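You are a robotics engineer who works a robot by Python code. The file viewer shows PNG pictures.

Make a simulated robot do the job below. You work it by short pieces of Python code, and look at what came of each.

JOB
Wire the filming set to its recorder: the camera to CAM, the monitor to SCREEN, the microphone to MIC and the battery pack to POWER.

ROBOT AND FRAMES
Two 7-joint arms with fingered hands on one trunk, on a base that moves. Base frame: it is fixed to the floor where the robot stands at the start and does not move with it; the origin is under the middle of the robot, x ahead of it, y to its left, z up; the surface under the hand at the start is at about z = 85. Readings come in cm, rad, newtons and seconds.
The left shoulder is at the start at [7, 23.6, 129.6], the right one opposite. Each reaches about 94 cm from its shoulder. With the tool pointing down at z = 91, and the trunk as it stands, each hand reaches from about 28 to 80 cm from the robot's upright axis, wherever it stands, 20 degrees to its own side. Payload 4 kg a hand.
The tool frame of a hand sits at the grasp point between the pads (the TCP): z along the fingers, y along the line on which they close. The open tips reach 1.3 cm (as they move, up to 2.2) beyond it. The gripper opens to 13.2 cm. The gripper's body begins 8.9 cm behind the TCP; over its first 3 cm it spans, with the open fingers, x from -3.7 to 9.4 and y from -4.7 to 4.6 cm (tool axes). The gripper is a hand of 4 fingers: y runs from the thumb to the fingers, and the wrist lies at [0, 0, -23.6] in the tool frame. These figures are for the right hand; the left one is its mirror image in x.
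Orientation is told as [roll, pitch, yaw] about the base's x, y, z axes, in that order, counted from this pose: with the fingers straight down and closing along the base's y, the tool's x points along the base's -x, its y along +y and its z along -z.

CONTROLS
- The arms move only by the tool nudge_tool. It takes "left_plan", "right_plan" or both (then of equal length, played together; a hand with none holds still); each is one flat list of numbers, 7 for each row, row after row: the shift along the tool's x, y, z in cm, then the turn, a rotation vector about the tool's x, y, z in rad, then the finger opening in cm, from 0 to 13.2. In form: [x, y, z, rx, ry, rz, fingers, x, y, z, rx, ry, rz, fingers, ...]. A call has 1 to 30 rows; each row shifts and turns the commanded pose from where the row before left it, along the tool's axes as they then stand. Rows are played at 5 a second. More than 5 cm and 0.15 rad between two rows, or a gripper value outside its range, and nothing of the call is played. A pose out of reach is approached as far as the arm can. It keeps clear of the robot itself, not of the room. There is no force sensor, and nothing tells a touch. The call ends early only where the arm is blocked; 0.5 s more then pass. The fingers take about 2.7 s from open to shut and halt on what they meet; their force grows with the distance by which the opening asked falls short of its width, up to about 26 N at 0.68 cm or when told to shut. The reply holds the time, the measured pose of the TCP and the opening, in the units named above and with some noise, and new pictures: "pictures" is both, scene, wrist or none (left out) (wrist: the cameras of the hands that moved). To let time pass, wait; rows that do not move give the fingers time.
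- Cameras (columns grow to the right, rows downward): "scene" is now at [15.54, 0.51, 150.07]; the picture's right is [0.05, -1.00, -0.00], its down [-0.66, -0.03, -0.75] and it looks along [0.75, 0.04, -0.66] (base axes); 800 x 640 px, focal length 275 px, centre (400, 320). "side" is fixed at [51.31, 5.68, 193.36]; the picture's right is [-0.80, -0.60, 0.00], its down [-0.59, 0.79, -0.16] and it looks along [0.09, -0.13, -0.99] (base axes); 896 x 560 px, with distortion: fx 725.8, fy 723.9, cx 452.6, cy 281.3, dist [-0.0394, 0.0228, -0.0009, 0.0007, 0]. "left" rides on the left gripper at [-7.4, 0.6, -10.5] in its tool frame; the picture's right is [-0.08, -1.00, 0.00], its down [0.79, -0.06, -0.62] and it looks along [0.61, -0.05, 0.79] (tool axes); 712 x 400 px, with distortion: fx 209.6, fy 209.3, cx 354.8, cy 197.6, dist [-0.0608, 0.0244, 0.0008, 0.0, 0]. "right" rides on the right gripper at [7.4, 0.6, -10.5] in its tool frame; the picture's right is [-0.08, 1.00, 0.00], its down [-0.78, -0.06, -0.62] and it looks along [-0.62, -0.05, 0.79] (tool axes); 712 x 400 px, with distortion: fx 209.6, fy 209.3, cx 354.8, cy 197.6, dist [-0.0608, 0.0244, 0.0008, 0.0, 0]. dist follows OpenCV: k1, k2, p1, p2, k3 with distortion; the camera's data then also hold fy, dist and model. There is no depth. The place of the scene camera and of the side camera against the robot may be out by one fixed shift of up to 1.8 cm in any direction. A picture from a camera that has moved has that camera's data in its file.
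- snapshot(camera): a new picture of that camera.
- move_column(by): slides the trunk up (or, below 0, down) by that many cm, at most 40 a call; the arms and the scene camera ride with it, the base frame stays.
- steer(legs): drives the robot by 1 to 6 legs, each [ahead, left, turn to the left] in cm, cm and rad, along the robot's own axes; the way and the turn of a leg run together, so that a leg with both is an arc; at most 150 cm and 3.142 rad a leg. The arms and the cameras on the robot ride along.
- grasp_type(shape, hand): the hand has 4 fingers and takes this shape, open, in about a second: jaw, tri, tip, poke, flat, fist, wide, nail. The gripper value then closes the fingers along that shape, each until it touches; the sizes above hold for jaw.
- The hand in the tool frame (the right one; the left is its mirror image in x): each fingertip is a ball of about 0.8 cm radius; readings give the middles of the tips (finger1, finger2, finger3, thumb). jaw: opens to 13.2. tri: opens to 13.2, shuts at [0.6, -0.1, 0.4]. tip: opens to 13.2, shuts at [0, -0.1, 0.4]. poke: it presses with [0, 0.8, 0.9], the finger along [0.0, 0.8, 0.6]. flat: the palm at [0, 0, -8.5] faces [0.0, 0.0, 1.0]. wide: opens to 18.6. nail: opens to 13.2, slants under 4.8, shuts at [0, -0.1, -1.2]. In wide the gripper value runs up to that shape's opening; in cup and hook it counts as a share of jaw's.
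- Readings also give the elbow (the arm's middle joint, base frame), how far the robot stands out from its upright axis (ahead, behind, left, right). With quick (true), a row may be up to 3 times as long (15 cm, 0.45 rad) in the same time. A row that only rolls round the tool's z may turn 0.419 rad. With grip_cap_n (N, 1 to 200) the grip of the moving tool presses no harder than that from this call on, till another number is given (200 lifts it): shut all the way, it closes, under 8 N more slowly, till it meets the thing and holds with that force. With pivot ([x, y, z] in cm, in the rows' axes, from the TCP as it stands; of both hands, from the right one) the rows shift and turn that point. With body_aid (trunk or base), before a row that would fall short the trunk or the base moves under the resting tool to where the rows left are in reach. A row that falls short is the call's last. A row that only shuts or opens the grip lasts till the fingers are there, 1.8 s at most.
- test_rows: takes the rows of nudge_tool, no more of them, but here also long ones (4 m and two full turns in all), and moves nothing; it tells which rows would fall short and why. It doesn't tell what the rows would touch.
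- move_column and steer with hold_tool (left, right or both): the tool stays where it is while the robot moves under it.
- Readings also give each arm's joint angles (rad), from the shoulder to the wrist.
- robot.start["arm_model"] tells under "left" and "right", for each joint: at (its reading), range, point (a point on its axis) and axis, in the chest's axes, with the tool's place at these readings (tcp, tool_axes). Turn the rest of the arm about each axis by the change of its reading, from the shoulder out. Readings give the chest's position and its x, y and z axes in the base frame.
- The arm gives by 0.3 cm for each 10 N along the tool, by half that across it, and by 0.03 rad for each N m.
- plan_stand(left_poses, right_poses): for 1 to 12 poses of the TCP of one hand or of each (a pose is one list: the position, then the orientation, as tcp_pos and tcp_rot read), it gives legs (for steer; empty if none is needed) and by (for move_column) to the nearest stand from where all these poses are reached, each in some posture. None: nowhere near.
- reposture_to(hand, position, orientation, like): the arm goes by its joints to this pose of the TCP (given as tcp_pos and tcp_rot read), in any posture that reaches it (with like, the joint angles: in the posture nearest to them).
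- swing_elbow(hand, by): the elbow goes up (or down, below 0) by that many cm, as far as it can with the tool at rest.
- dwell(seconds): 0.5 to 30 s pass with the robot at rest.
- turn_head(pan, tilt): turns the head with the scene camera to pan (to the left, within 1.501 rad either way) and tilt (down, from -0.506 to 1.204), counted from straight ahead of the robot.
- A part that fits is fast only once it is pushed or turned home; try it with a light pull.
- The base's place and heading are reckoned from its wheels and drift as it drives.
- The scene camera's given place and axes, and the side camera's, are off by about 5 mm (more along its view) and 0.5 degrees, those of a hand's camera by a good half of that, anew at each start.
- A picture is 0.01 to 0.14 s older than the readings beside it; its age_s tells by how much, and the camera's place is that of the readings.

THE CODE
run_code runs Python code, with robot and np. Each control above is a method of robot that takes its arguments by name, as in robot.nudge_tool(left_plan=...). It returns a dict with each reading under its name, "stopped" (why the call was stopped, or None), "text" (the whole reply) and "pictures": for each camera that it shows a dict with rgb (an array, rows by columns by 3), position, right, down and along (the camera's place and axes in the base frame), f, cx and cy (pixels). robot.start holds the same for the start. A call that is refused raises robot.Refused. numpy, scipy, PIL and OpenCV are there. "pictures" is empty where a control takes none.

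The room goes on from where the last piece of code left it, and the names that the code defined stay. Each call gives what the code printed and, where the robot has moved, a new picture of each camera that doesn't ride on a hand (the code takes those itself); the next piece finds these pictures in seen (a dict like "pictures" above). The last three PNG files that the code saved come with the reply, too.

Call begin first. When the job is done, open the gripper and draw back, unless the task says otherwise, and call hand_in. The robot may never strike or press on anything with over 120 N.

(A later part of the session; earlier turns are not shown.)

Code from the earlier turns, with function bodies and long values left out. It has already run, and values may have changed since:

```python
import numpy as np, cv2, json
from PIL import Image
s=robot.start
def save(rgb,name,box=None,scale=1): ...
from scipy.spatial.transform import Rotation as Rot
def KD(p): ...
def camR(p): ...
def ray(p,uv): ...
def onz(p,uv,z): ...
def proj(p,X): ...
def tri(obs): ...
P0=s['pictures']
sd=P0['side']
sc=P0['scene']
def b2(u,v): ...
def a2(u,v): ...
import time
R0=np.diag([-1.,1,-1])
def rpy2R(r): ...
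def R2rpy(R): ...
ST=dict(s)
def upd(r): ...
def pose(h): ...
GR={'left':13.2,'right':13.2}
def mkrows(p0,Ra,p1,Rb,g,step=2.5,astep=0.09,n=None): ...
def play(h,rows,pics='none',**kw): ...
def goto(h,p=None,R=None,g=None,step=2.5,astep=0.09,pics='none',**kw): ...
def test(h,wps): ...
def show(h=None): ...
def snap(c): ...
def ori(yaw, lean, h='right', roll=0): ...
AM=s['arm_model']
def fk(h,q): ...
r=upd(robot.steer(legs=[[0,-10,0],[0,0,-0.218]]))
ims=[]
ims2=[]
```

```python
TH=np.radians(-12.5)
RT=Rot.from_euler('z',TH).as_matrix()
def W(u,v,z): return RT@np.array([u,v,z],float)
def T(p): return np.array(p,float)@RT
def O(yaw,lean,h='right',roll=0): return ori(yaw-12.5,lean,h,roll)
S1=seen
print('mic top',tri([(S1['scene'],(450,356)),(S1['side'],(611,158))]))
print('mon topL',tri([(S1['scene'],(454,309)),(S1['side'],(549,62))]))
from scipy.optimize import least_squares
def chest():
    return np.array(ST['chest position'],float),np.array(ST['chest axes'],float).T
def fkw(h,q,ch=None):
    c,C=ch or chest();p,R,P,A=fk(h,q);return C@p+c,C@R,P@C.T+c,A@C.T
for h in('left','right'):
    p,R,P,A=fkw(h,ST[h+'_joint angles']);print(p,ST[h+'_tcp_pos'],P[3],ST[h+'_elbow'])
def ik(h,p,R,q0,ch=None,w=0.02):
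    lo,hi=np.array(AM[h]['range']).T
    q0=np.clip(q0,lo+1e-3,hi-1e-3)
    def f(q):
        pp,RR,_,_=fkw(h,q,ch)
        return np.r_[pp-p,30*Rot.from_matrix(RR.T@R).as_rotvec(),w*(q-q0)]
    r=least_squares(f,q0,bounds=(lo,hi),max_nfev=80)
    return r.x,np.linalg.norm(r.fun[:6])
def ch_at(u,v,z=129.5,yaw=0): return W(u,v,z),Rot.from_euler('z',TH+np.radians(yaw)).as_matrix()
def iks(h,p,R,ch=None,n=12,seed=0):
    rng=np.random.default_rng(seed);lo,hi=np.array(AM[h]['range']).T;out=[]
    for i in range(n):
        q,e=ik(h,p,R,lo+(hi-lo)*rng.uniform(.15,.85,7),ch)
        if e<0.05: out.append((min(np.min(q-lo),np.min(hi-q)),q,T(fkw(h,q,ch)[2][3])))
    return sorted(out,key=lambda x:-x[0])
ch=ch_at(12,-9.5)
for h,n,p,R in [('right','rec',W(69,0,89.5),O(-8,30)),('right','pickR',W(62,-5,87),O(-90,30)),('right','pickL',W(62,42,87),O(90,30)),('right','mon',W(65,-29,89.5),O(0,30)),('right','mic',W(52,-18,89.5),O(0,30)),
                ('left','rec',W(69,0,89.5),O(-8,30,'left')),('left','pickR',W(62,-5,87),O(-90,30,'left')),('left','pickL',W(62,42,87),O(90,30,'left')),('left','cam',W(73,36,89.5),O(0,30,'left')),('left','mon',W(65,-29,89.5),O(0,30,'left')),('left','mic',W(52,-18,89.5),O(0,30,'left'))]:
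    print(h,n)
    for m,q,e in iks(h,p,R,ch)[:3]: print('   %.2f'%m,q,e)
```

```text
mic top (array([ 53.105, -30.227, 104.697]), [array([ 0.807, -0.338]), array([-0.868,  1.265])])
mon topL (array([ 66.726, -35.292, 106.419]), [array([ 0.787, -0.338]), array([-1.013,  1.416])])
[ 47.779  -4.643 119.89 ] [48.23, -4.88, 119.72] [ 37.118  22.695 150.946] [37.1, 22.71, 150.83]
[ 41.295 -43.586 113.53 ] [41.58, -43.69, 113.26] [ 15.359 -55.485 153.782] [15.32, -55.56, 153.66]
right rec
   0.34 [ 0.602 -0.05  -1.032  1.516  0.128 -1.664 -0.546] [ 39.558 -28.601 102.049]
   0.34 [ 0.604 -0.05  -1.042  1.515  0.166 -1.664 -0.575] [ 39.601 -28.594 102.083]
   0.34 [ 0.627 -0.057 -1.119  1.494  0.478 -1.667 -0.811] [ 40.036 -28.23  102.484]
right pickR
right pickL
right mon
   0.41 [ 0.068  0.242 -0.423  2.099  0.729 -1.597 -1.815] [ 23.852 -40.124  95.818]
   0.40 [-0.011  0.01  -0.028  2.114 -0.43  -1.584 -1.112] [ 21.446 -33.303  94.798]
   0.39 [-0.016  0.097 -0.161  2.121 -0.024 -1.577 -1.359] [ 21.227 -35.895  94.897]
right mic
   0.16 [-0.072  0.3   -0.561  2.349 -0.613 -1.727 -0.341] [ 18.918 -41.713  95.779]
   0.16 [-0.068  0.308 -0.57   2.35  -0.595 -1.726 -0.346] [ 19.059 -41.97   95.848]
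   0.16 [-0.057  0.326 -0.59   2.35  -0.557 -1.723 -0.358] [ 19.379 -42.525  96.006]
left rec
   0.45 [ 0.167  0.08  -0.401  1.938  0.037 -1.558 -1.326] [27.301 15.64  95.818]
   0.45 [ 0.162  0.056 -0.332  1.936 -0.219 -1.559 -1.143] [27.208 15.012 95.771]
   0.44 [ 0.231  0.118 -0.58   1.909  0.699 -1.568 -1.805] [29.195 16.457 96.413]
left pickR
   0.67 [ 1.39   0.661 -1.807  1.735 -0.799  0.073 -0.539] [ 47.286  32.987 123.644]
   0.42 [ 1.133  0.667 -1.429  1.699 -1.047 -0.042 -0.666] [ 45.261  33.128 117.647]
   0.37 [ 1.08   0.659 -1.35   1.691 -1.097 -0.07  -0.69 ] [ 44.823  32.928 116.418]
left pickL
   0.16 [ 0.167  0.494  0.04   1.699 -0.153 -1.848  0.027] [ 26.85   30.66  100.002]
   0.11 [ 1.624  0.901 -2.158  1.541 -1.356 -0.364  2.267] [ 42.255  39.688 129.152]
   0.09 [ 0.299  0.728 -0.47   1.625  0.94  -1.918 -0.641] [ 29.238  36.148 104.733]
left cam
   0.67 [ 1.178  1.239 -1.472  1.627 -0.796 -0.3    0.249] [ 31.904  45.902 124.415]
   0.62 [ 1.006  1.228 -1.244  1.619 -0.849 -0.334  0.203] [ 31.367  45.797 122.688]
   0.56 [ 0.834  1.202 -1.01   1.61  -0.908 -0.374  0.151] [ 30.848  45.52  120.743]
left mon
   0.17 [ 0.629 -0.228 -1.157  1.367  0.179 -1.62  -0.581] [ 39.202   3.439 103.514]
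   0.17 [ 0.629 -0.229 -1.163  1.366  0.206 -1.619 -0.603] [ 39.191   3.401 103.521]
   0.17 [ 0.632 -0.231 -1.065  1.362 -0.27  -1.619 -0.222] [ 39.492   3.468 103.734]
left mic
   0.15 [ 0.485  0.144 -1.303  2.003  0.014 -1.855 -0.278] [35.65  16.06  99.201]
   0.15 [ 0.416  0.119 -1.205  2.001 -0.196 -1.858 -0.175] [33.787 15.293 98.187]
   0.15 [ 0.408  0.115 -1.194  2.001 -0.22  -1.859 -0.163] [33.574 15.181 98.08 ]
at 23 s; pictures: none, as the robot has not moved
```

```python
def swivel(h,q,ch):
    p,R,P,A=fkw(h,q,ch);S,E,Wr=P[1],P[3],P[4]
    a=(Wr-S)/np.linalg.norm(Wr-S);dn=np.array([0,0,-1.]);dn=dn-a*(a@dn);dn/=np.linalg.norm(dn)
    out=np.cross(a,dn)*(1 if h=='left' else -1);e=E-S
    return np.degrees(np.arctan2(e@out,e@dn))
def ik_sw(h,p,R,sw,ch,q0):
    lo,hi=np.array(AM[h]['range']).T
    q0=np.clip(q0,lo+1e-3,hi-1e-3)
    def f(q):
        pp,RR,_,_=fkw(h,q,ch)
        return np.r_[pp-p,30*Rot.from_matrix(RR.T@R).as_rotvec(),0.3*((swivel(h,q,ch)-sw+180)%360-180)]
    r=least_squares(f,q0,bounds=(lo,hi),max_nfev=30)
    q=r.x
    return q,np.linalg.norm(r.fun),min(np.min(q-lo),np.min(hi-q))
def seedq(sw):
    return np.array([np.interp(sw,[0,60,90,140],x) for x in np.array([[0.1,0.1,-0.2,1.8,0,-1.4,-1],[.8,.8,-1,1.8,-.6,-.6,-.3],[1.2,1,-1.5,1.7,-.8,-.1,0],[2.3,.6,-1.9,1.9,-1.2,.6,1.]]).T])
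def scan(h,p,R,ch,sws=(-20,0,20,40,60,80,100,120,140)):
    o=[]
    for sw in sws:
        q,e,m=ik_sw(h,p,R,sw,ch,seedq(sw))
        E=T(fkw(h,q,ch)[2][3])
        o.append('%4.2f(%3d,%3d)'%(m,E[1],E[2]) if e<0.1 else '    ----     ')
    return ' '.join(o)
t0=time.time()
for cu,cv,cz in [(15,-12,130),(20,-12,143)]:
    ch=ch_at(cu,cv,cz);print('chest',cu,cv,cz)
    for h,n,p,R in [('right','rec',W(69,0,89.5),O(-8,30)),('right','pickL25',W(60,20,87),O(90,30)),('right','mon',W(65,-29,89.5),O(0,30)),('right','mic',W(52,-18,89.5),O(0,30)),
                ('left','rec',W(69,0,89.5),O(-8,30,'left')),('left','pickR',W(62,-5,87),O(-90,30,'left')),('left','pickL',W(62,42,87),O(90,30,'left')),('left','cam',W(73,36,89.5),O(0,30,'left')),('left','mon',W(65,-29,89.5),O(0,30,'left')),('left','mic',W(52,-18,89.5),O(0,30,'left'))]:
        print('%5s %7s'%(h,n),scan(h,p,R,ch))
print(time.time()-t0)
ims=[]
for pan in (-1.45,1.45):
    ims.append(upd(robot.turn_head(pan=pan,tilt=0.8))['pictures']['scene']['rgb'])
upd(robot.turn_head(pan=0.1,tilt=0.9))
save(np.hstack(ims),'a.png')
```

```text
chest 15 -12 130
right     rec     ----          ----      0.23(-27,102) 0.30(-29,103)     ----          ----      0.10(-24,125) 0.08(-21,131)     ----     
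right pickL25     ----          ----      0.01(-20,108) 0.07(-21,111) 0.10(-22,115) 0.10(-22,118) 0.07(-21,123) 0.01(-19,127)     ----     
right     mon 0.00(-27, 96) 0.35(-35, 95) 0.33(-44, 96)     ----          ----      0.07(-57,117) 0.32(-56,125) 0.28(-52,133)     ----     
right     mic     ----      0.17(-37, 95) 0.16(-45, 96) 0.15(-50, 99) 0.15(-53,104)     ----          ----      0.07(-30,132) 0.14(-24,139)
 left     rec     ----      0.39( 10, 95) 0.42( 16, 96)     ----          ----      0.21( 30,117) 0.43( 29,126) 0.32( 25,133) 0.03( 19,139)
 left   pickR     ----          ----          ----          ----      0.10( 30,109) 0.38( 33,116) 0.67( 33,124) 0.30( 30,131)     ----     
 left   pickL     ----      0.00( 20, 98) 0.15( 25, 98) 0.19( 30,101)     ----          ----          ----      0.18( 39,130)     ----     
 left     cam 0.28( 11, 99)     ----          ----      0.12( 35,106) 0.30( 40,111) 0.50( 43,118) 0.72( 44,125) 0.08( 43,132)     ----     
 left     mon     ----          ----      0.18(  1,102) 0.23(  2,103)     ----          ----      0.07( -2,125)     ----          ----     
 left     mic     ----      0.02(  7, 95) 0.11( 13, 96) 0.13( 16, 99) 0.10( 15,104)     ----          ----      0.06( -2,133)     ----     
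chest 20 -12 143
right     rec     ----      0.05(-21,112) 0.19(-25,112) 0.39(-32,113) 0.28(-28,121) 0.20(-25,126) 0.10(-22,130)     ----          ----     
right pickL25     ----          ----      0.05(-21,117) 0.07(-21,119) 0.07(-21,122) 0.04(-20,125)     ----          ----          ----     
right     mon 0.27(-30,109) 0.51(-38,109) 0.50(-45,109) 0.50(-51,112) 0.50(-56,115) 0.51(-59,121) 0.51(-58,128) 0.24(-52,135)     ----     
right     mic 0.16(-38,109)     ----          ----          ----      0.42(-50,116) 0.39(-51,119)     ----      0.04(-25,134)     ----     
 left     rec 0.23(  4,109) 0.47( 12,108) 0.62( 19,109) 0.62( 26,111) 0.63( 30,116) 0.64( 32,122) 0.64( 30,129) 0.25( 25,136)     ----     
 left   pickR     ----          ----          ----      0.13( 24,112) 0.35( 29,117) 0.59( 32,122) 0.75( 32,128) 0.32( 29,134)     ----     
 left   pickL 0.21(  8,110) 0.12( 14,109) 0.12( 20,109)     ----      0.13( 35,118) 0.13( 38,123) 0.22( 40,129) 0.37( 39,134) 0.04( 36,138)
 left     cam 0.32( 11,109) 0.52( 17,109) 0.48( 24,110) 0.53( 30,113) 0.64( 36,118) 0.78( 40,124) 0.94( 43,130) 0.74( 43,135)     ----     
 left     mon     ----      0.03( -3,112) 0.16(  0,112) 0.32(  5,114) 0.20(  1,121) 0.11( -1,126) 0.00( -4,130)     ----          ----     
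 left     mic 0.00(  4,109)     ----          ----      0.36( 15,111) 0.36( 15,114)     ----      0.01( -2,130)     ----          ----     
20.89906907081604
at 29 s; pictures: scene, side, a.png
```

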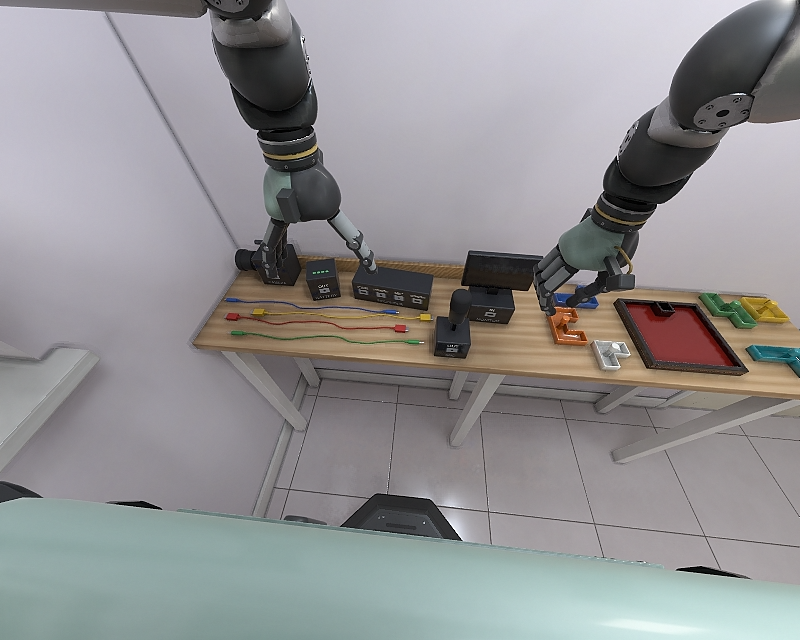

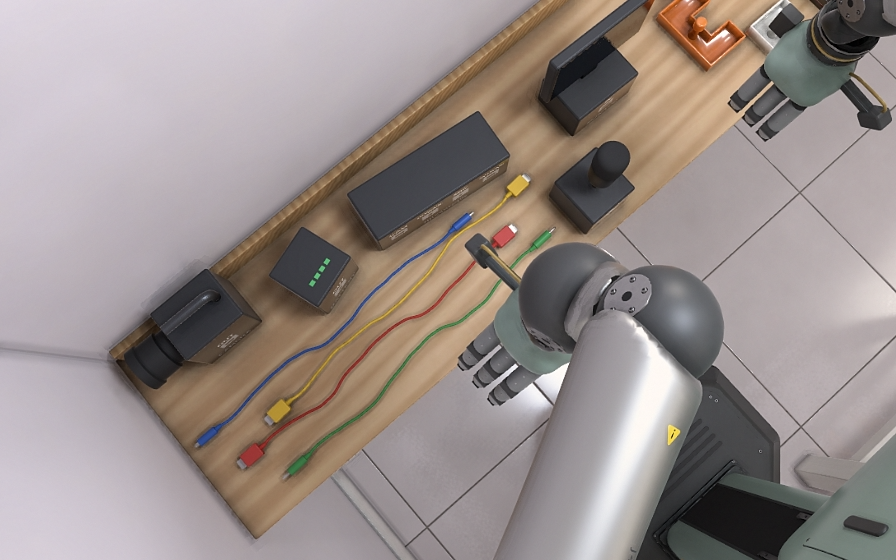

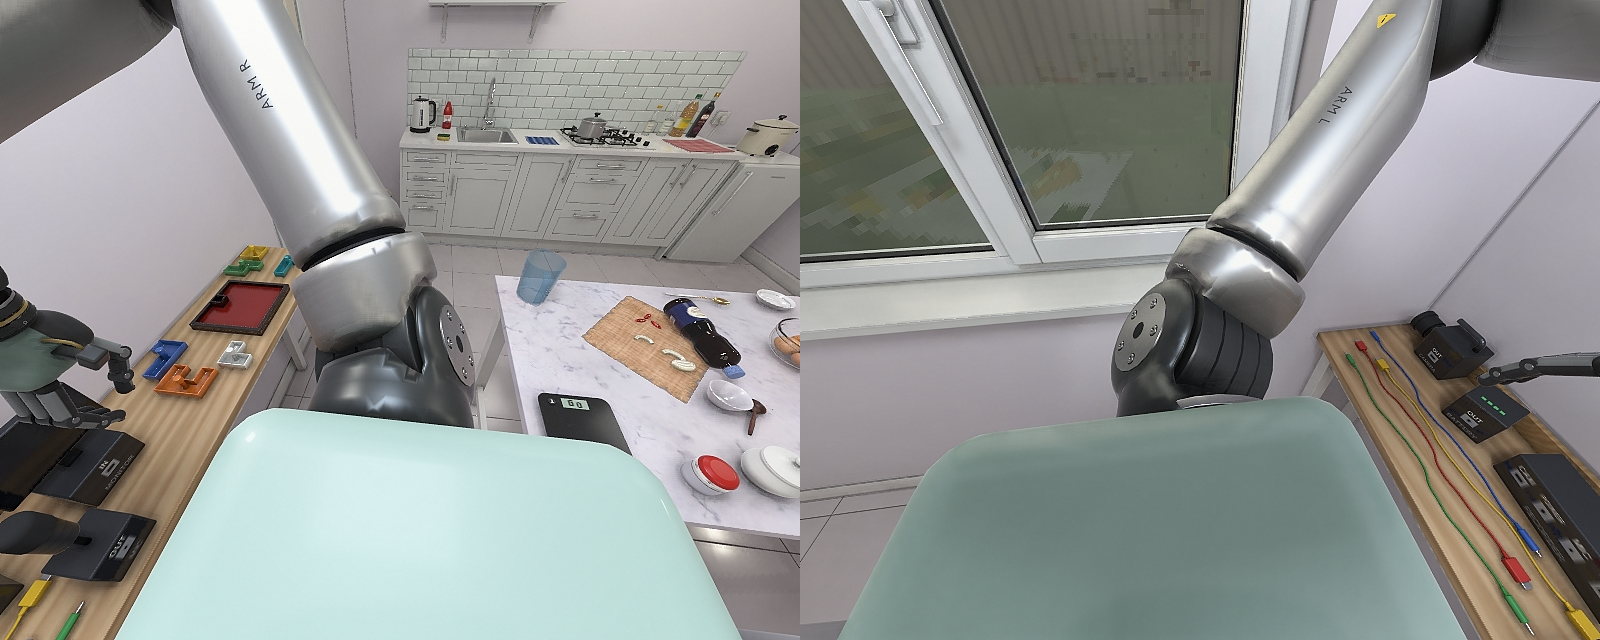

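```python
upd(robot.move_column(by=12))
upd(robot.steer(legs=[[16,-2.5,0]]))
upd(robot.turn_head(pan=0.1,tilt=0.95))
show()
for h in('left','right'): print(T(pose(h)[0]),T(ST[h+'_elbow']))
print(test('left',[(W(60,15,120),O(90,0)),(W(60,20,115),O(0,30,'left'))]))
print(test('right',[(W(60,-25,120),O(0,20)),(W(60,-5,110),O(0,30)),(W(63,-3,95),O(-8,30))]))
```

```text
left [63.25, -10.61, 131.75] [ -0.057   0.115 -12.376] w 13.2 q [2.374, 0.569, -1.916, 1.953, -1.436, 0.656, -1.829] elbow [52.31, 16.78, 162.63]
right [56.67, -49.56, 125.29] [  0.      0.057 -12.49 ] w 2.21 q [-0.546, 2.553, 0.654, 2.028, -1.019, 0.621, 1.227] elbow [30.13, -61.43, 165.49]
base [15.16, -15.79, -0.217] out [56.0, 28.8, 47.1, 49.3] chest [15.36, -15.94, 141.27] t 34.8
[ 64.047   3.331 131.75 ] [ 47.438  27.704 162.63 ]
[ 66.053 -36.12  125.29 ] [ 42.712 -53.453 165.49 ]
left hand would fall short: row 2 (row 2: joint 4 at its end (1 is at the shoulder); short by 1.8 cm and 0.419 rad; the last pose is in reach with the trunk moved by -20.0 cm; with body_aid the robot looks for a place from which the rows are in reach)
left fingertips at the last pose, as now bent (base frame): [[59.6, -0.3, 113.4], [61.6, -0.7, 114.6], [63.5, -1.2, 115.7], [64.8, 13.9, 114.7]]
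right hand would fall short: row 2, 3 (row 2: joint 1, 2, 5 at its end (1 is at the shoulder); short by 21.7 cm and 0.175 rad; another posture of the arm reaches the last pose; with body_aid the robot looks for a place from which the rows are in reach)
right fingertips at the last pose, as now bent (base frame): [[59.9, -14.1, 93.4], [61.8, -14.8, 94.6], [63.7, -15.5, 95.7], [60.4, -18.5, 94.7]]
at 35 s; pictures: scene, side
```

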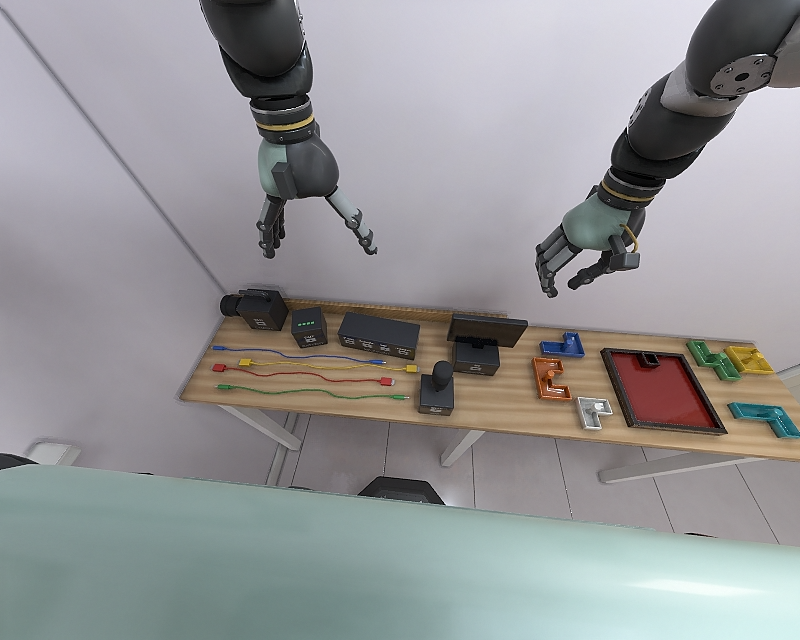

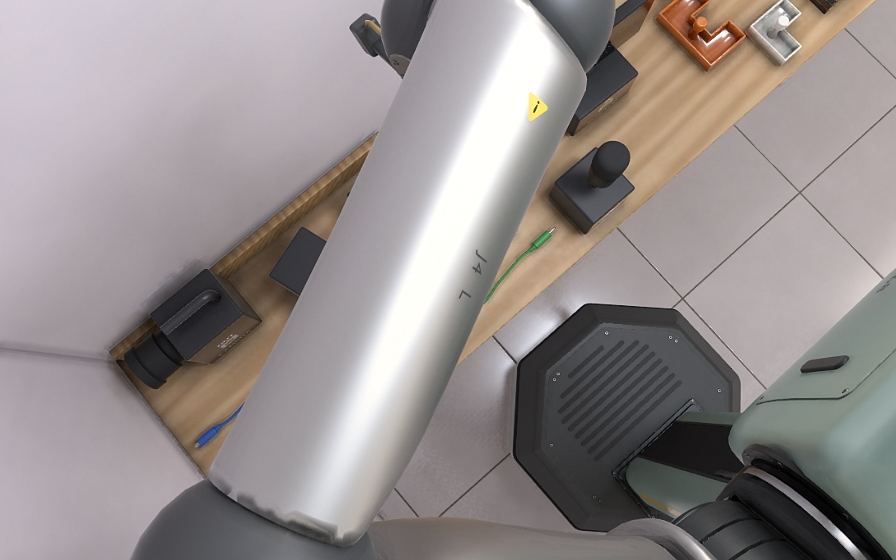

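```python
def simpath(h,q0,q1,n=11):
    for t in np.linspace(0,1,n):
        q=np.array(q0)*(1-t)+np.array(q1)*t
        p,R,P,A=fkw(h,q)
        cam=p+R@np.array([9.4 if h=='right' else -9.4,0,-10.5])
        print('  %.1f'%t,'tcp',T(p).round(0),'elbow',T(P[3]).round(0),'wrist',T(P[4]).round(0),'cam',T(cam).round(0))
ch=chest()
qR,e,m=ik_sw('right',W(62,-36,112),O(0,40),50,ch,seedq(50));print(qR,e,m)
simpath('right',ST['right_joint angles'],qR)
qL,e,m=ik_sw('left',W(62,14,110),O(0,40,'left'),40,ch,seedq(40));print(qL,e,m)
simpath('left',ST['left_joint angles'],qL)
```

```text
[ 0.045  0.833 -0.101  2.513 -1.466 -1.008  0.605] 4.860769277282027 2.220446049250313e-16
  0.0 tcp [ 66. -36. 126.] elbow [ 43. -53. 166.] wrist [ 61. -35. 156.] cam [ 56. -36. 136.]
  0.1 tcp [ 67. -42. 125.] elbow [ 40. -58. 163.] wrist [ 60. -41. 155.] cam [ 56. -42. 134.]
  0.2 tcp [ 66. -47. 123.] elbow [ 37. -63. 160.] wrist [ 58. -46. 153.] cam [ 55. -46. 132.]
  0.3 tcp [ 66. -51. 121.] elbow [ 34. -66. 156.] wrist [ 56. -50. 151.] cam [ 54. -49. 128.]
  0.4 tcp [ 65. -53. 118.] elbow [ 31. -69. 151.] wrist [ 54. -52. 148.] cam [ 52. -51. 125.]
  0.5 tcp [ 64. -54. 115.] elbow [ 29. -70. 145.] wrist [ 52. -54. 144.] cam [ 51. -52. 121.]
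  0.6 tcp [ 63. -53. 112.] elbow [ 28. -70. 140.] wrist [ 51. -54. 141.] cam [ 50. -51. 117.]
  0.7 tcp [ 62. -51. 110.] elbow [ 27. -70. 134.] wrist [ 50. -53. 137.] cam [ 49. -49. 114.]
  0.8 tcp [ 63. -47. 108.] elbow [ 27. -68. 128.] wrist [ 49. -51. 135.] cam [ 49. -46. 112.]
  0.9 tcp [ 63. -42. 108.] elbow [ 28. -65. 123.] wrist [ 48. -48. 133.] cam [ 49. -42. 110.]
  1.0 tcp [ 64. -37. 109.] elbow [ 29. -61. 118.] wrist [ 48. -45. 131.] cam [ 50. -38. 110.]
[-0.15   0.615  0.142  2.513 -1.466 -1.063  0.318] 3.612102885970675 2.220446049250313e-16
  0.0 tcp [ 64.   3. 132.] elbow [ 47.  28. 163.] wrist [ 59.   2. 162.] cam [ 73.   3. 142.]
  0.1 tcp [ 63.  -1. 127.] elbow [ 52.  28. 157.] wrist [ 59.   1. 157.] cam [ 72.   0. 138.]
  0.2 tcp [ 62.  -6. 123.] elbow [ 54.  28. 151.] wrist [ 59.   0. 154.] cam [ 71.  -2. 134.]
  0.3 tcp [ 62. -10. 121.] elbow [ 56.  28. 144.] wrist [ 59.   1. 151.] cam [ 70.  -3. 130.]
  0.4 tcp [ 61. -13. 120.] elbow [ 55.  28. 136.] wrist [ 58.   3. 147.] cam [ 68.  -3. 127.]
  0.5 tcp [ 62. -14. 120.] elbow [ 53.  29. 130.] wrist [ 58.   5. 144.] cam [ 66.  -1. 124.]
  0.6 tcp [ 64. -13. 119.] elbow [ 49.  29. 124.] wrist [ 57.   8. 141.] cam [ 64.   1. 121.]
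  0.7 tcp [ 66.  -9. 117.] elbow [ 44.  30. 119.] wrist [ 55.  12. 137.] cam [ 61.   4. 117.]
  0.8 tcp [ 67.  -3. 114.] elbow [ 38.  30. 115.] wrist [ 53.  15. 134.] cam [ 57.   7. 114.]
  0.9 tcp [ 66.   5. 111.] elbow [ 31.  31. 113.] wrist [ 49.  19. 131.] cam [ 53.  11. 111.]
  1.0 tcp [ 63.  15. 108.] elbow [ 24.  32. 113.] wrist [ 45.  22. 129.] cam [ 49.  15. 109.]
at 35 s; pictures: none, as the robot has not moved
```

```python
def rod(a,t):
    K=np.array([[0,-a[2],a[1]],[a[2],0,-a[0]],[-a[1],a[0],0]]);return np.eye(3)+np.sin(t)*K+(1-np.cos(t))*K@K
_M={h:(np.array(AM[h]['point'],float),np.array([np.array(x)/np.linalg.norm(x) for x in AM[h]['axis']]),np.array(AM[h]['at']),np.array(AM[h]['tcp']),np.array(AM[h]['tool_axes']).T,*np.array(AM[h]['range']).T) for h in AM}
def fk(h,q):
    pts,ax,at,tcp,Rt,lo,hi=_M[h]
    R=np.eye(3);t=np.zeros(3);P=np.zeros((7,3));A=np.zeros((7,3))
    for i in range(7):
        pi=R@pts[i]+t;ai=R@ax[i];P[i]=pi;A[i]=ai
        Q=rod(ai,q[i]-at[i]);R=Q@R;t=Q@(t-pi)+pi
    return R@tcp+t,R@Rt,P,A
def ikd(h,p,R,q0,ch=None,it=60,center=0.0):
    lo,hi=_M[h][5:];q=np.clip(np.array(q0,float),lo,hi);ch=ch or chest()
    for k in range(it):
        pp,RR,P,A=fkw(h,q,ch)
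        e=np.r_[p-pp,30*cv2.Rodrigues(R@RR.T)[0].ravel()]
        if np.linalg.norm(e)<0.01 and center==0: break
        J=np.vstack([np.cross(A,pp-P).T,30*A.T])
        free=np.ones(7)
        for _ in range(3):
            Jf=J*free;Ji=Jf.T@np.linalg.inv(Jf@Jf.T+0.5*np.eye(6));dq=Ji@e
            if center and k<it-8:
                g=1/(q-lo+.05)**2-1/(hi-q+.05)**2
                n=(np.eye(7)-Ji@Jf)@(g*free);dq+=center*n/max(1,np.linalg.norm(n))
            bad=((q<=lo+1e-6)&(dq<0))|((q>=hi-1e-6)&(dq>0))
            if not bad.any(): break
            free[bad]=0
        dq*=min(1,0.3/np.abs(dq).max()+1e-9);q=np.clip(q+dq,lo,hi)
    return q,np.linalg.norm(e),min(np.min(q-lo),np.min(hi-q))
def sols(h,p,R,ch=None,n=30):
    ch=ch or chest();rng=np.random.default_rng(1);lo,hi=_M[h][5:];out=[]
    for i in range(n):
        q0=seedq(rng.uniform(0,130))+rng.normal(0,.4,7)
        q,e,m=ikd(h,p,R,q0,ch,40)
        if e<0.05: out.append((swivel(h,q,ch),m,q,T(fkw(h,q,ch)[2][3])))
    return sorted(out,key=lambda x:x[0])
upd(robot.steer(legs=[[-12,0,0]]));show()
t0=time.time()
for h,p,R in [('right',W(62,-36,112),O(0,35)),('left',W(62,14,108),O(0,35,'left'))]:
    ss=sols(h,p,R)
    for x in ss[::2]: print('%4.0f %.2f'%x[:2],x[2],x[3].round(0))
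print(time.time()-t0)
```

```text
left [50.94, -8.16, 131.73] [  0.057   0.    -12.72 ] w 13.2 q [2.374, 0.567, -1.916, 1.951, -1.435, 0.654, -1.831] elbow [40.03, 19.42, 162.82]
right [44.33, -47.03, 125.42] [  0.      0.057 -12.72 ] w 2.21 q [-0.55, 2.555, 0.654, 2.026, -1.018, 0.62, 1.227] elbow [17.88, -58.54, 165.57]
base [3.13, -13.04, -0.226] out [55.8, 28.8, 47.1, 49.3] chest [3.08, -13.27, 141.36] t 36.6
 -30 0.02 [ 0.292 -0.384  0.427  2.178 -0.91  -1.818 -1.212] [ 25. -24. 111.]
 -29 0.03 [ 0.283 -0.371  0.41   2.18  -0.88  -1.814 -1.223] [ 24. -24. 111.]
 -10 0.24 [ 0.181 -0.135  0.14   2.203 -0.317 -1.771 -1.446] [ 22. -32. 108.]
  76 0.00 [ 1.173  0.937 -1.157  2.132 -1.466 -0.695  1.029] [ 34. -62. 134.]
  76 0.00 [ 1.173  0.937 -1.157  2.132 -1.466 -0.695  1.029] [ 34. -62. 134.]
  77 0.00 [ 1.178  0.938 -1.163  2.132 -1.463 -0.693  1.03 ] [ 34. -62. 134.]
  77 0.01 [ 1.182  0.939 -1.169  2.133 -1.46  -0.692  1.031] [ 34. -62. 134.]
  78 0.02 [ 1.207  0.944 -1.201  2.134 -1.444 -0.686  1.034] [ 34. -62. 134.]
  79 0.03 [ 1.218  0.947 -1.215  2.135 -1.437 -0.683  1.036] [ 34. -62. 135.]
  84 0.11 [ 1.342  0.965 -1.374  2.142 -1.36  -0.654  1.054] [ 34. -63. 137.]
  88 0.16 [ 1.436  0.971 -1.493  2.147 -1.305 -0.633  1.069] [ 34. -63. 139.]
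  94 0.25 [ 1.593  0.966 -1.691  2.155 -1.214 -0.601  1.095] [ 35. -63. 142.]
  96 0.28 [ 1.643  0.961 -1.753  2.158 -1.185 -0.591  1.104] [ 35. -63. 143.]
 100 0.33 [ 1.723  0.949 -1.855  2.162 -1.137 -0.575  1.12 ] [ 35. -62. 144.]
 104 0.35 [ 1.823  0.925 -1.983  2.166 -1.073 -0.555  1.141] [ 35. -62. 146.]
 -33 0.01 [ 0.297 -0.394  0.594  2.117 -1.122 -1.719 -1.139] [ 25.  -0. 111.]
 -18 0.17 [ 0.155 -0.232  0.34   2.153 -0.573 -1.663 -1.403] [ 21.   4. 108.]
  -4 0.35 [ 0.093 -0.048  0.095  2.165  0.05  -1.648 -1.724] [ 19.  10. 107.]
  64 0.01 [ 0.732  0.914 -0.723  2.083 -1.461 -0.831  0.758] [ 30.  37. 126.]
  65 0.01 [ 0.741  0.92  -0.737  2.084 -1.453 -0.827  0.76 ] [ 30.  38. 126.]
  66 0.03 [ 0.756  0.929 -0.759  2.085 -1.44  -0.821  0.764] [ 30.  38. 127.]
  71 0.09 [ 0.839  0.97  -0.877  2.092 -1.379 -0.793  0.784] [ 30.  39. 129.]
  74 0.13 [ 0.907  0.996 -0.97   2.097 -1.336 -0.774  0.8  ] [ 30.  39. 130.]
  79 0.20 [ 1.029  1.03  -1.131  2.103 -1.268 -0.744  0.825] [ 31.  40. 132.]
  87 0.30 [ 1.23   1.057 -1.386  2.112 -1.17  -0.703  0.865] [ 31.  40. 135.]
  91 0.35 [ 1.342  1.061 -1.526  2.117 -1.119 -0.683  0.886] [ 32.  40. 137.]
  97 0.39 [ 1.513  1.052 -1.74   2.123 -1.042 -0.654  0.921] [ 32.  40. 140.]
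  99 0.39 [ 1.569  1.045 -1.809  2.126 -1.016 -0.645  0.933] [ 33.  40. 141.]
 101 0.39 [ 1.634  1.034 -1.892  2.128 -0.984 -0.634  0.948] [ 33.  40. 142.]
 105 0.38 [ 1.732  1.011 -2.018  2.132 -0.932 -0.616  0.972] [ 33.  39. 143.]
0.4906167984008789
at 37 s; pictures: scene, side
```

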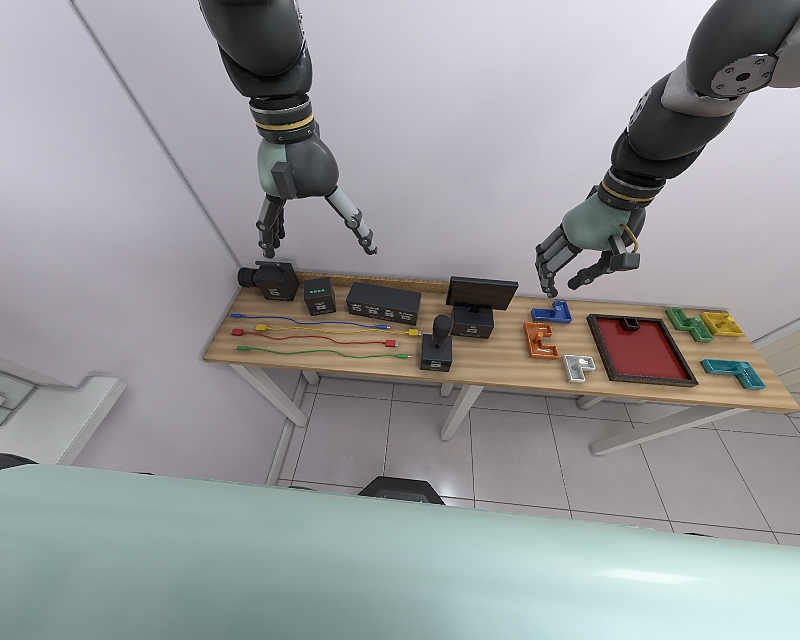

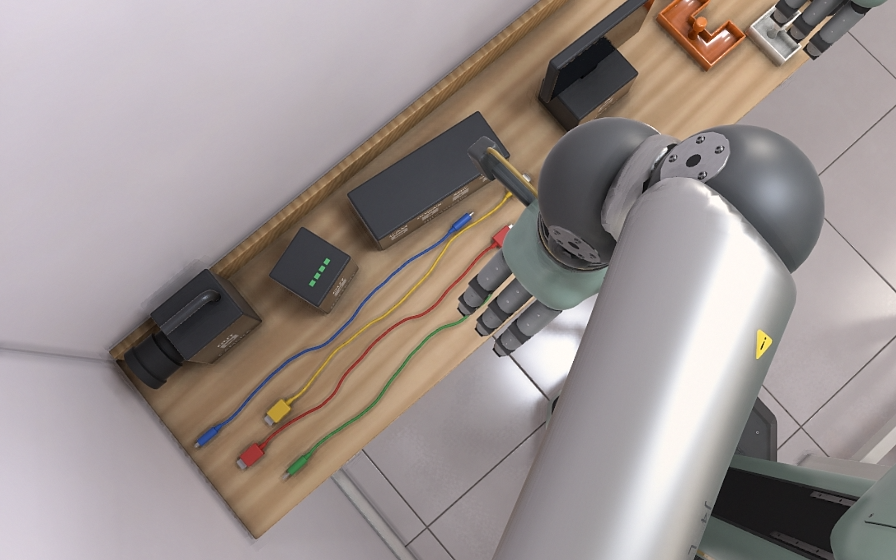

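```python
pR,RR_=W(60,-42,116),O(0,35)
qR,e,m=ikd('right',pR,RR_,[1.643,0.961,-1.753,2.158,-1.185,-0.591,1.104],center=0.05);print(qR,e,m)
simpath('right',ST['right_joint angles'],qR)
pL,RL_=W(60,14,112),O(-20,35,'left')
qL,e,m=ikd('left',pL,RL_,[1.513,1.052,-1.74,2.123,-1.042,-0.654,0.921],center=0.05);print(qL,e,m)
simpath('left',ST['left_joint angles'],qL)
```

```text
[ 1.885  1.162 -1.902  2.245 -1.147 -0.456  1.001] 1.4210854715202004e-14 0.26838536508748767
  0.0 tcp [ 53. -36. 126.] elbow [ 30. -54. 166.] wrist [ 49. -35. 156.] cam [ 44. -36. 136.]
  0.1 tcp [ 54. -47. 129.] elbow [ 23. -58. 166.] wrist [ 46. -44. 158.] cam [ 43. -45. 137.]
  0.2 tcp [ 53. -56. 129.] elbow [ 17. -62. 164.] wrist [ 42. -52. 158.] cam [ 42. -51. 137.]
  0.3 tcp [ 51. -61. 128.] elbow [ 12. -65. 160.] wrist [ 39. -58. 156.] cam [ 40. -56. 135.]
  0.4 tcp [ 50. -63. 124.] elbow [  9. -68. 155.] wrist [ 37. -61. 153.] cam [ 39. -57. 131.]
  0.5 tcp [ 50. -61. 120.] elbow [  9. -70. 149.] wrist [ 36. -62. 148.] cam [ 39. -56. 126.]
  0.6 tcp [ 52. -57. 116.] elbow [ 11. -71. 145.] wrist [ 38. -61. 144.] cam [ 40. -53. 123.]
  0.7 tcp [ 54. -52. 114.] elbow [ 15. -71. 142.] wrist [ 40. -57. 142.] cam [ 42. -49. 120.]
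  0.8 tcp [ 56. -47. 114.] elbow [ 20. -70. 141.] wrist [ 42. -53. 141.] cam [ 43. -45. 119.]
  0.9 tcp [ 58. -44. 114.] elbow [ 25. -69. 142.] wrist [ 44. -48. 142.] cam [ 45. -43. 119.]
  1.0 tcp [ 60. -42. 116.] elbow [ 28. -67. 146.] wrist [ 45. -44. 143.] cam [ 46. -42. 119.]
[ 1.384  1.247 -1.473  2.191 -0.998 -0.406  0.455] 2.5270441799225694e-14 0.3224290730921213
  0.0 tcp [ 51.   3. 132.] elbow [ 35.  27. 163.] wrist [ 46.   2. 162.] cam [ 61.   3. 143.]
  0.1 tcp [ 53.   3. 129.] elbow [ 36.  29. 160.] wrist [ 48.   4. 160.] cam [ 61.   5. 140.]
  0.2 tcp [ 54.   2. 127.] elbow [ 36.  31. 157.] wrist [ 48.   6. 157.] cam [ 62.   8. 137.]
  0.3 tcp [ 55.   2. 125.] elbow [ 37.  33. 154.] wrist [ 49.   8. 155.] cam [ 61.  10. 134.]
  0.4 tcp [ 56.   3. 122.] elbow [ 36.  35. 151.] wrist [ 49.  10. 152.] cam [ 60.  13. 131.]
  0.5 tcp [ 57.   3. 120.] elbow [ 35.  37. 148.] wrist [ 49.  12. 149.] cam [ 58.  15. 128.]
  0.6 tcp [ 58.   4. 118.] elbow [ 34.  38. 146.] wrist [ 49.  14. 147.] cam [ 56.  17. 125.]
  0.7 tcp [ 59.   6. 117.] elbow [ 33.  40. 144.] wrist [ 49.  16. 144.] cam [ 54.  18. 122.]
  0.8 tcp [ 60.   8. 115.] elbow [ 31.  41. 142.] wrist [ 48.  18. 142.] cam [ 51.  19. 120.]
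  0.9 tcp [ 60.  11. 113.] elbow [ 29.  42. 140.] wrist [ 47.  20. 140.] cam [ 49.  19. 117.]
  1.0 tcp [ 60.  14. 112.] elbow [ 26.  43. 139.] wrist [ 45.  22. 138.] cam [ 47.  19. 115.]
at 37 s; pictures: none, as the robot has not moved
```

```python
upd(robot.steer(legs=[[2,-5,0.008]]))
def repost(h,p,R,q):
    return upd(robot.reposture_to(hand=h,position=[float(x) for x in p],orientation=[float(x) for x in R2rpy(R)],like=[float(x) for x in q]))
pR,RR_=W(62,-47,116),O(0,35)
qR,e,m=ikd('right',pR,RR_,[1.643,0.961,-1.753,2.158,-1.185,-0.591,1.104],center=0.0);print(qR,e,m)
repost('right',pR,RR_,qR);show('right')
pL,RL_=W(62,6,112),O(-10,35,'left')
qL,e,m=ikd('left',pL,RL_,[1.513,1.052,-1.74,2.123,-1.042,-0.654,0.921],center=0.0);print(qL,e,m,T(fkw('left',qL)[2][3]))
repost('left',pL,RL_,qL);show('left');print(T(ST['left_elbow']),T(ST['chest position']))
```

```text
[ 1.745  1.196 -1.71   2.274 -1.241 -0.474  1.013] 2.0404290658396426e-05 0.2255752010239036
right [50.54, -59.31, 116.02] [  0.229 -34.893 -12.605] w 2.21 q [1.674, 1.215, -1.656, 2.267, -1.232, -0.489, 0.983] elbow [13.98, -76.68, 143.27]
base [3.63, -18.35, -0.209] out [57.6, 28.8, 47.1, 62.1] chest [4.36, -18.51, 141.85] t 43.6
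[ 1.578  1.069 -1.701  2.232 -1.081 -0.564  0.851] 0.005344136396649067 0.2812238141611245 [ 33.941  35.579 141.644]
left [61.84, -7.62, 112.09] [  0.229  34.95  157.506] w 13.21 q [1.562, 1.077, -1.67, 2.246, -1.101, -0.562, 0.857] elbow [40.53, 27.73, 141.2]
base [3.63, -18.35, -0.209] out [57.5, 28.8, 59.4, 62.0] chest [4.41, -18.48, 141.76] t 47.9
[ 33.567  35.845 141.2  ] [  8.305 -17.087 141.76 ]
at 48 s; pictures: scene, side
```

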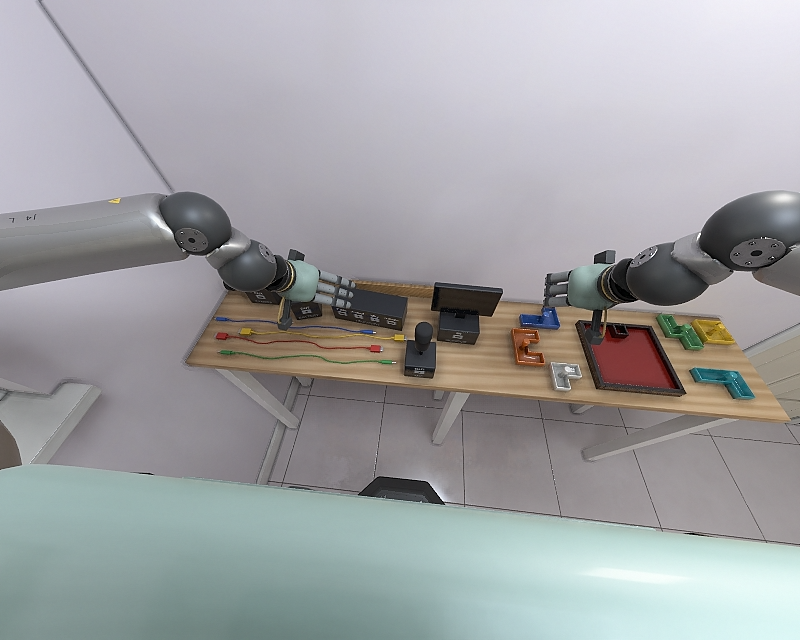

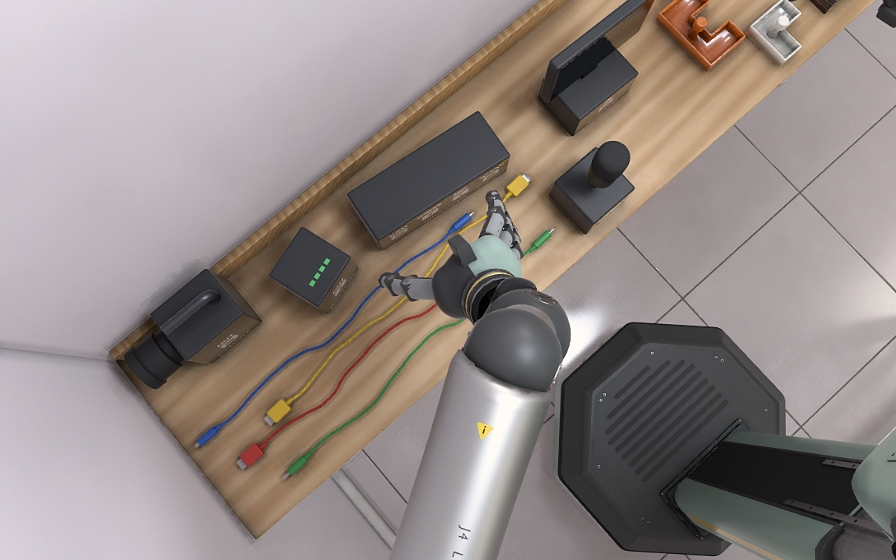

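```python
def mv(h,p=None,R=None,g=None,step=2.5,astep=0.09,chunk=4,vmax=42.0,**kw):
    p0,Ra=pose(h)
    p=p0 if p is None else np.array(p,float); R=Ra if R is None else R
    if g is not None: GR[h]=g
    rows=mkrows(p0,Ra,p,R,GR[h],step,astep)
    if h=='right': chunk=30
    for i in range(0,len(rows),chunk):
        r=play(h,rows[i:i+chunk],'none',**kw)
        if r.get('stopped'): print(r['text']); raise RuntimeError('stopped')
        if h=='left' and T(ST['left_elbow'])[1]>vmax: raise RuntimeError('elbow near wall %s'%T(ST['left_elbow']))
    p1,R1=pose(h)
    e=np.linalg.norm(p1-p);a=np.linalg.norm(Rot.from_matrix(R1.T@R).as_rotvec())
    if e>0.5 or a>0.03: print('OFF by',e,a,r['text'][:300])
    return r
def st(h):
    p,R=pose(h);Rr=RT.T@R@(np.diag([-1.,-1,1]) if h=='left' else np.eye(3))@R0
    y,l,r=Rot.from_matrix(Rr).as_euler('ZXY',degrees=True)[[0,2,1]]
    print(h,'uvz',T(p).round(2),'yaw %.1f lean %.1f roll %.1f'%(y,-l,r),'w',ST[h+'_width'],'elbow',T(ST[h+'_elbow']).round(0),'q',ST[h+'_joint angles'],'chest',T(ST['chest position']).round(1))
def view(p,name,c=None,half=(356,200),scale=2,grid=0,marks=None,gamma=1.0):
    # wrist pictures are shown turned by 180 deg; tick labels give ORIGINAL pixel coordinates
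    rgb=p['rgb'];H,Wd=rgb.shape[:2];flip=(Wd==712)
    if gamma!=1: rgb=(255*(rgb/255.)**gamma).astype(np.uint8)
    if c is None: c=(Wd/2,H/2);half=(Wd//2,H//2)
    x0=int(round(c[0]-half[0]));y0=int(round(c[1]-half[1]));w=2*half[0];hh=2*half[1]
    im=np.array(Image.fromarray(rgb).crop((x0,y0,x0+w,y0+hh)).resize((int(w*scale),int(hh*scale)),Image.BICUBIC))
    if flip: im=im[::-1,::-1]
    im=np.ascontiguousarray(im)
    def m(u,v):
        a,b=(u-x0+.5)*scale-.5,(v-y0+.5)*scale-.5
        return (im.shape[1]-1-a,im.shape[0]-1-b) if flip else (a,b)
    if grid:
        for u in range((x0//grid+1)*grid,x0+w,grid):
            a=int(round(m(u,0)[0]));cv2.line(im,(a,0),(a,10),(255,255,0),1);cv2.putText(im,str(u),(a-12,22),0,.4,(255,255,0),1)
        for v in range((y0//grid+1)*grid,y0+hh,grid):
            b=int(round(m(0,v)[1]));cv2.line(im,(0,b),(10,b),(255,255,0),1);cv2.putText(im,str(v),(12,b+4),0,.4,(255,255,0),1)
    for mk in (marks or []):
        pts,col=mk;pts=np.array([m(*x) for x in np.array(pts).reshape(-1,2)])
        if len(pts)==1: cv2.drawMarker(im,tuple(int(round(x)) for x in pts[0]),col,cv2.MARKER_CROSS,9,1)
        else: cv2.polylines(im,[np.round(pts*16).astype(np.int32)],False,col,1,cv2.LINE_AA,4)
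    if name: Image.fromarray(im).save(name)
    global LV
    LV[name]=(x0,y0,scale,flip,im.shape)
    return im
LV={}
def unv(name,a,b):
    x0,y0,scale,flip,sh=LV[name]
    if flip: a,b=sh[1]-1-a,sh[0]-1-b
    return np.array([(a+.5)/scale-.5+x0,(b+.5)/scale-.5+y0])
upd(robot.steer(legs=[[8,0,0]]))
mv('left',W(62,2,102),O(-8,35,'left'));st('left')
mv('left',W(63,1,93),O(-8,35,'left'));st('left')
L1=snap('left');view(L1,'a.png')
```

```text
left uvz [ 61.98   2.13 102.19] yaw -8.0 lean 35.4 roll 0.0 w 13.21 elbow [ 43.  34. 136.] q [1.321, 0.986, -1.82, 2.353, -0.941, -0.963, 0.923] chest [ 16.3 -17.  141.6]
left uvz [63.05  1.08 92.91] yaw -7.9 lean 34.8 roll -0.1 w 13.21 elbow [ 44.  33. 131.] q [1.159, 0.922, -1.955, 2.131, -0.407, -0.995, 0.482] chest [ 16.3 -17.  141.6]
at 54 s; pictures: scene, side, a.png
```

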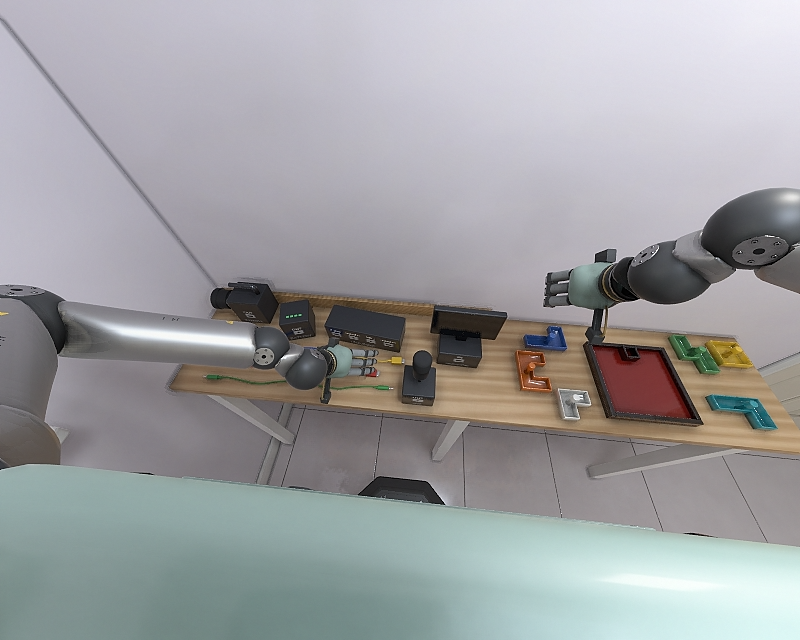

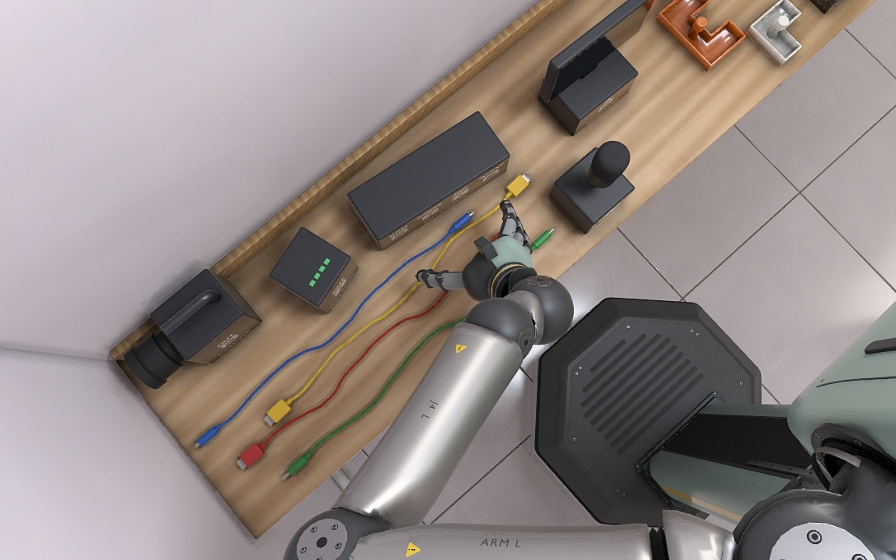

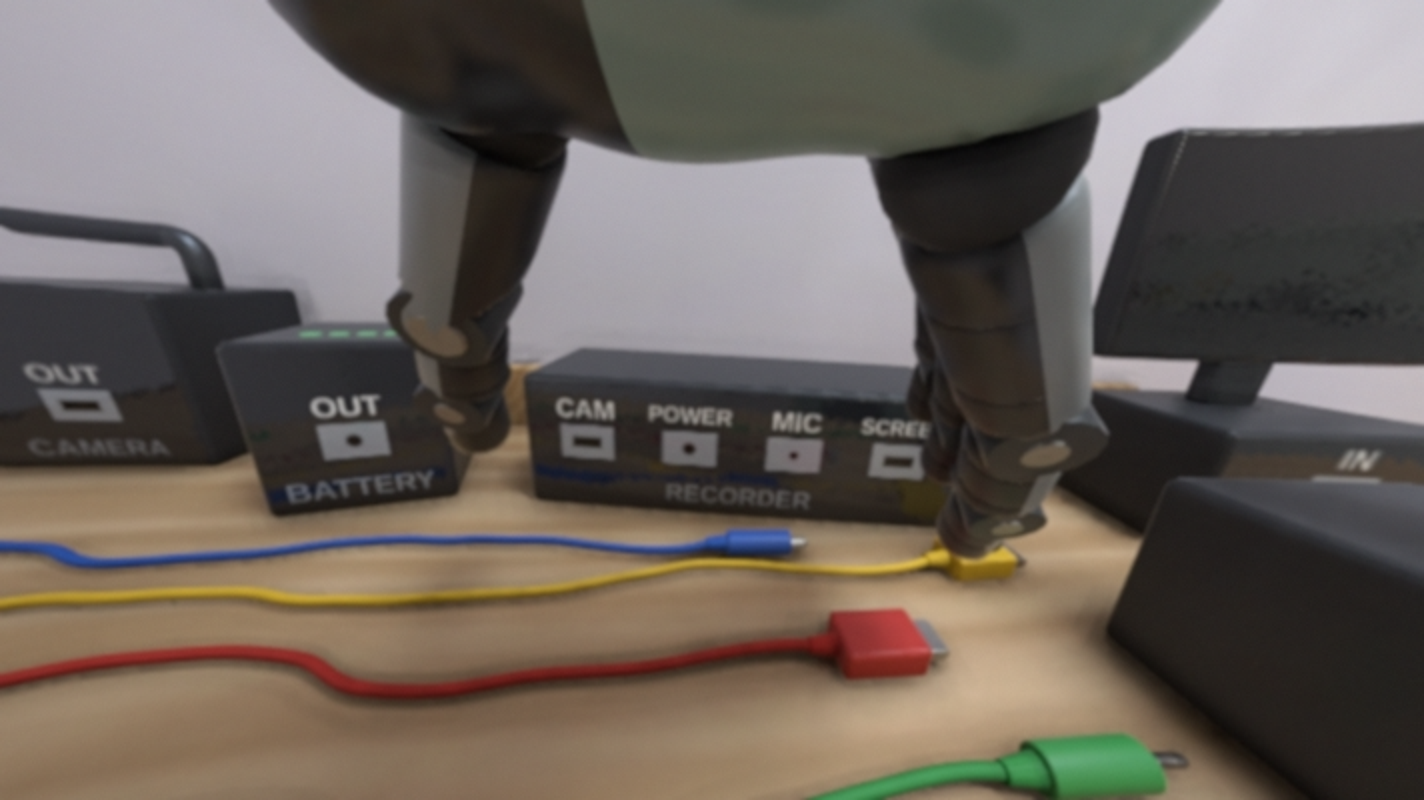

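```python
def shot(h,n=3):
    ps=[];P=[];Rs=[]
    for i in range(n):
        ps.append(snap(h));p,R=pose(h);P.append(p);Rs.append(R)
    o=dict(ps[-1]);o['rgb']=np.mean([x['rgb'] for x in ps],0).round().astype(np.uint8)
    o['tp']=np.mean(P,0);o['tR']=Rot.from_matrix(np.array(Rs)).mean().as_matrix();o['h']=h
    o['position']=np.mean([x['position'] for x in ps],0)
    for k in('right','down','along'): o[k]=np.mean([x[k] for x in ps],0)
    o['sd']=np.std(P,0)
    return o
upd(robot.dwell(seconds=1))
a=[]
for i in range(8):
    snap('left');a.append(np.r_[ST['left_tcp_pos'],np.degrees(ST['left_tcp_rot'])])
print(np.array(a))
VL=[shot('left')]
for p,yaw,lean,roll in [((65,3,91),-8,35,0),((64,6,93),15,30,0),((63,-1,95),-30,30,0),((62,4,97),-8,15,0),((64,4,94),-8,45,15),((64,4,94),-8,45,-15),((65,10,92),-20,35,0)]:
    mv('left',W(*p),O(yaw,lean,'left',roll));upd(robot.dwell(seconds=0.6));st('left');VL.append(shot('left'))
save(np.vstack([np.hstack([v['rgb'][::-1,::-1] for v in VL[i:i+2]]) for i in range(0,8,2)]),'a.png')
view(VL[1],'b.png',(330,190),(140,80),5,20)
```

```text
[[ 61.69  -12.55   93.04    0.229  34.836 159.626]
 [ 61.69  -12.55   93.04    0.229  34.836 159.626]
 [ 61.69  -12.55   93.04    0.229  34.836 159.626]
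 [ 61.69  -12.55   93.04    0.229  34.836 159.626]
 [ 61.69  -12.55   93.04    0.229  34.836 159.626]
 [ 61.69  -12.55   93.04    0.229  34.836 159.626]
 [ 61.69  -12.55   93.04    0.229  34.836 159.626]
 [ 61.69  -12.55   93.04    0.229  34.836 159.626]]
left uvz [65.02  2.97 91.08] yaw -8.0 lean 34.8 roll -0.2 w 13.21 elbow [ 43.  33. 131.] q [1.152, 0.934, -1.981, 2.042, -0.302, -0.908, 0.382] chest [ 16.3 -17.  141.6]
left uvz [63.98  5.92 92.81] yaw 14.8 lean 30.4 roll 0.1 w 13.21 elbow [ 45.  30. 129.] q [1.059, 0.838, -1.679, 2.032, -1.079, -1.037, 1.248] chest [ 16.3 -17.1 141.8]
left uvz [62.98 -1.13 95.03] yaw -29.5 lean 29.9 roll 0.3 w 13.21 elbow [ 42.  34. 132.] q [1.178, 0.969, -1.82, 2.121, -0.595, -0.695, 0.229] chest [ 16.4 -17.  141.7]
left uvz [62.01  4.09 97.07] yaw -8.2 lean 14.8 roll -0.1 w 13.21 elbow [ 46.  32. 135.] q [1.325, 0.887, -1.756, 2.084, -1.154, -0.536, 0.953] chest [ 16.3 -17.1 141.7]
left uvz [63.93  3.99 93.85] yaw -7.9 lean 45.0 roll 14.8 w 13.21 elbow [ 50.  27. 136.] q [1.454, 0.672, -2.538, 2.129, 0.098, -1.297, 0.325] chest [ 16.3 -17.  141.8]
left uvz [63.83  4.1  94.05] yaw -8.3 lean 45.1 roll -14.9 w 13.21 elbow [ 39.  36. 133.] q [1.211, 1.084, -2.278, 2.098, 0.365, -0.654, 0.093] chest [ 16.3 -16.9 141.8]
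left uvz [65.29  9.8  92.05] yaw -19.7 lean 35.0 roll -0.0 w 13.21 elbow [ 38.  37. 135.] q [1.278, 1.148, -2.128, 2.018, -0.15, -0.571, 0.04] chest [ 16.3 -16.9 141.7]
at 75 s; pictures: scene, side, a.png, b.png
```

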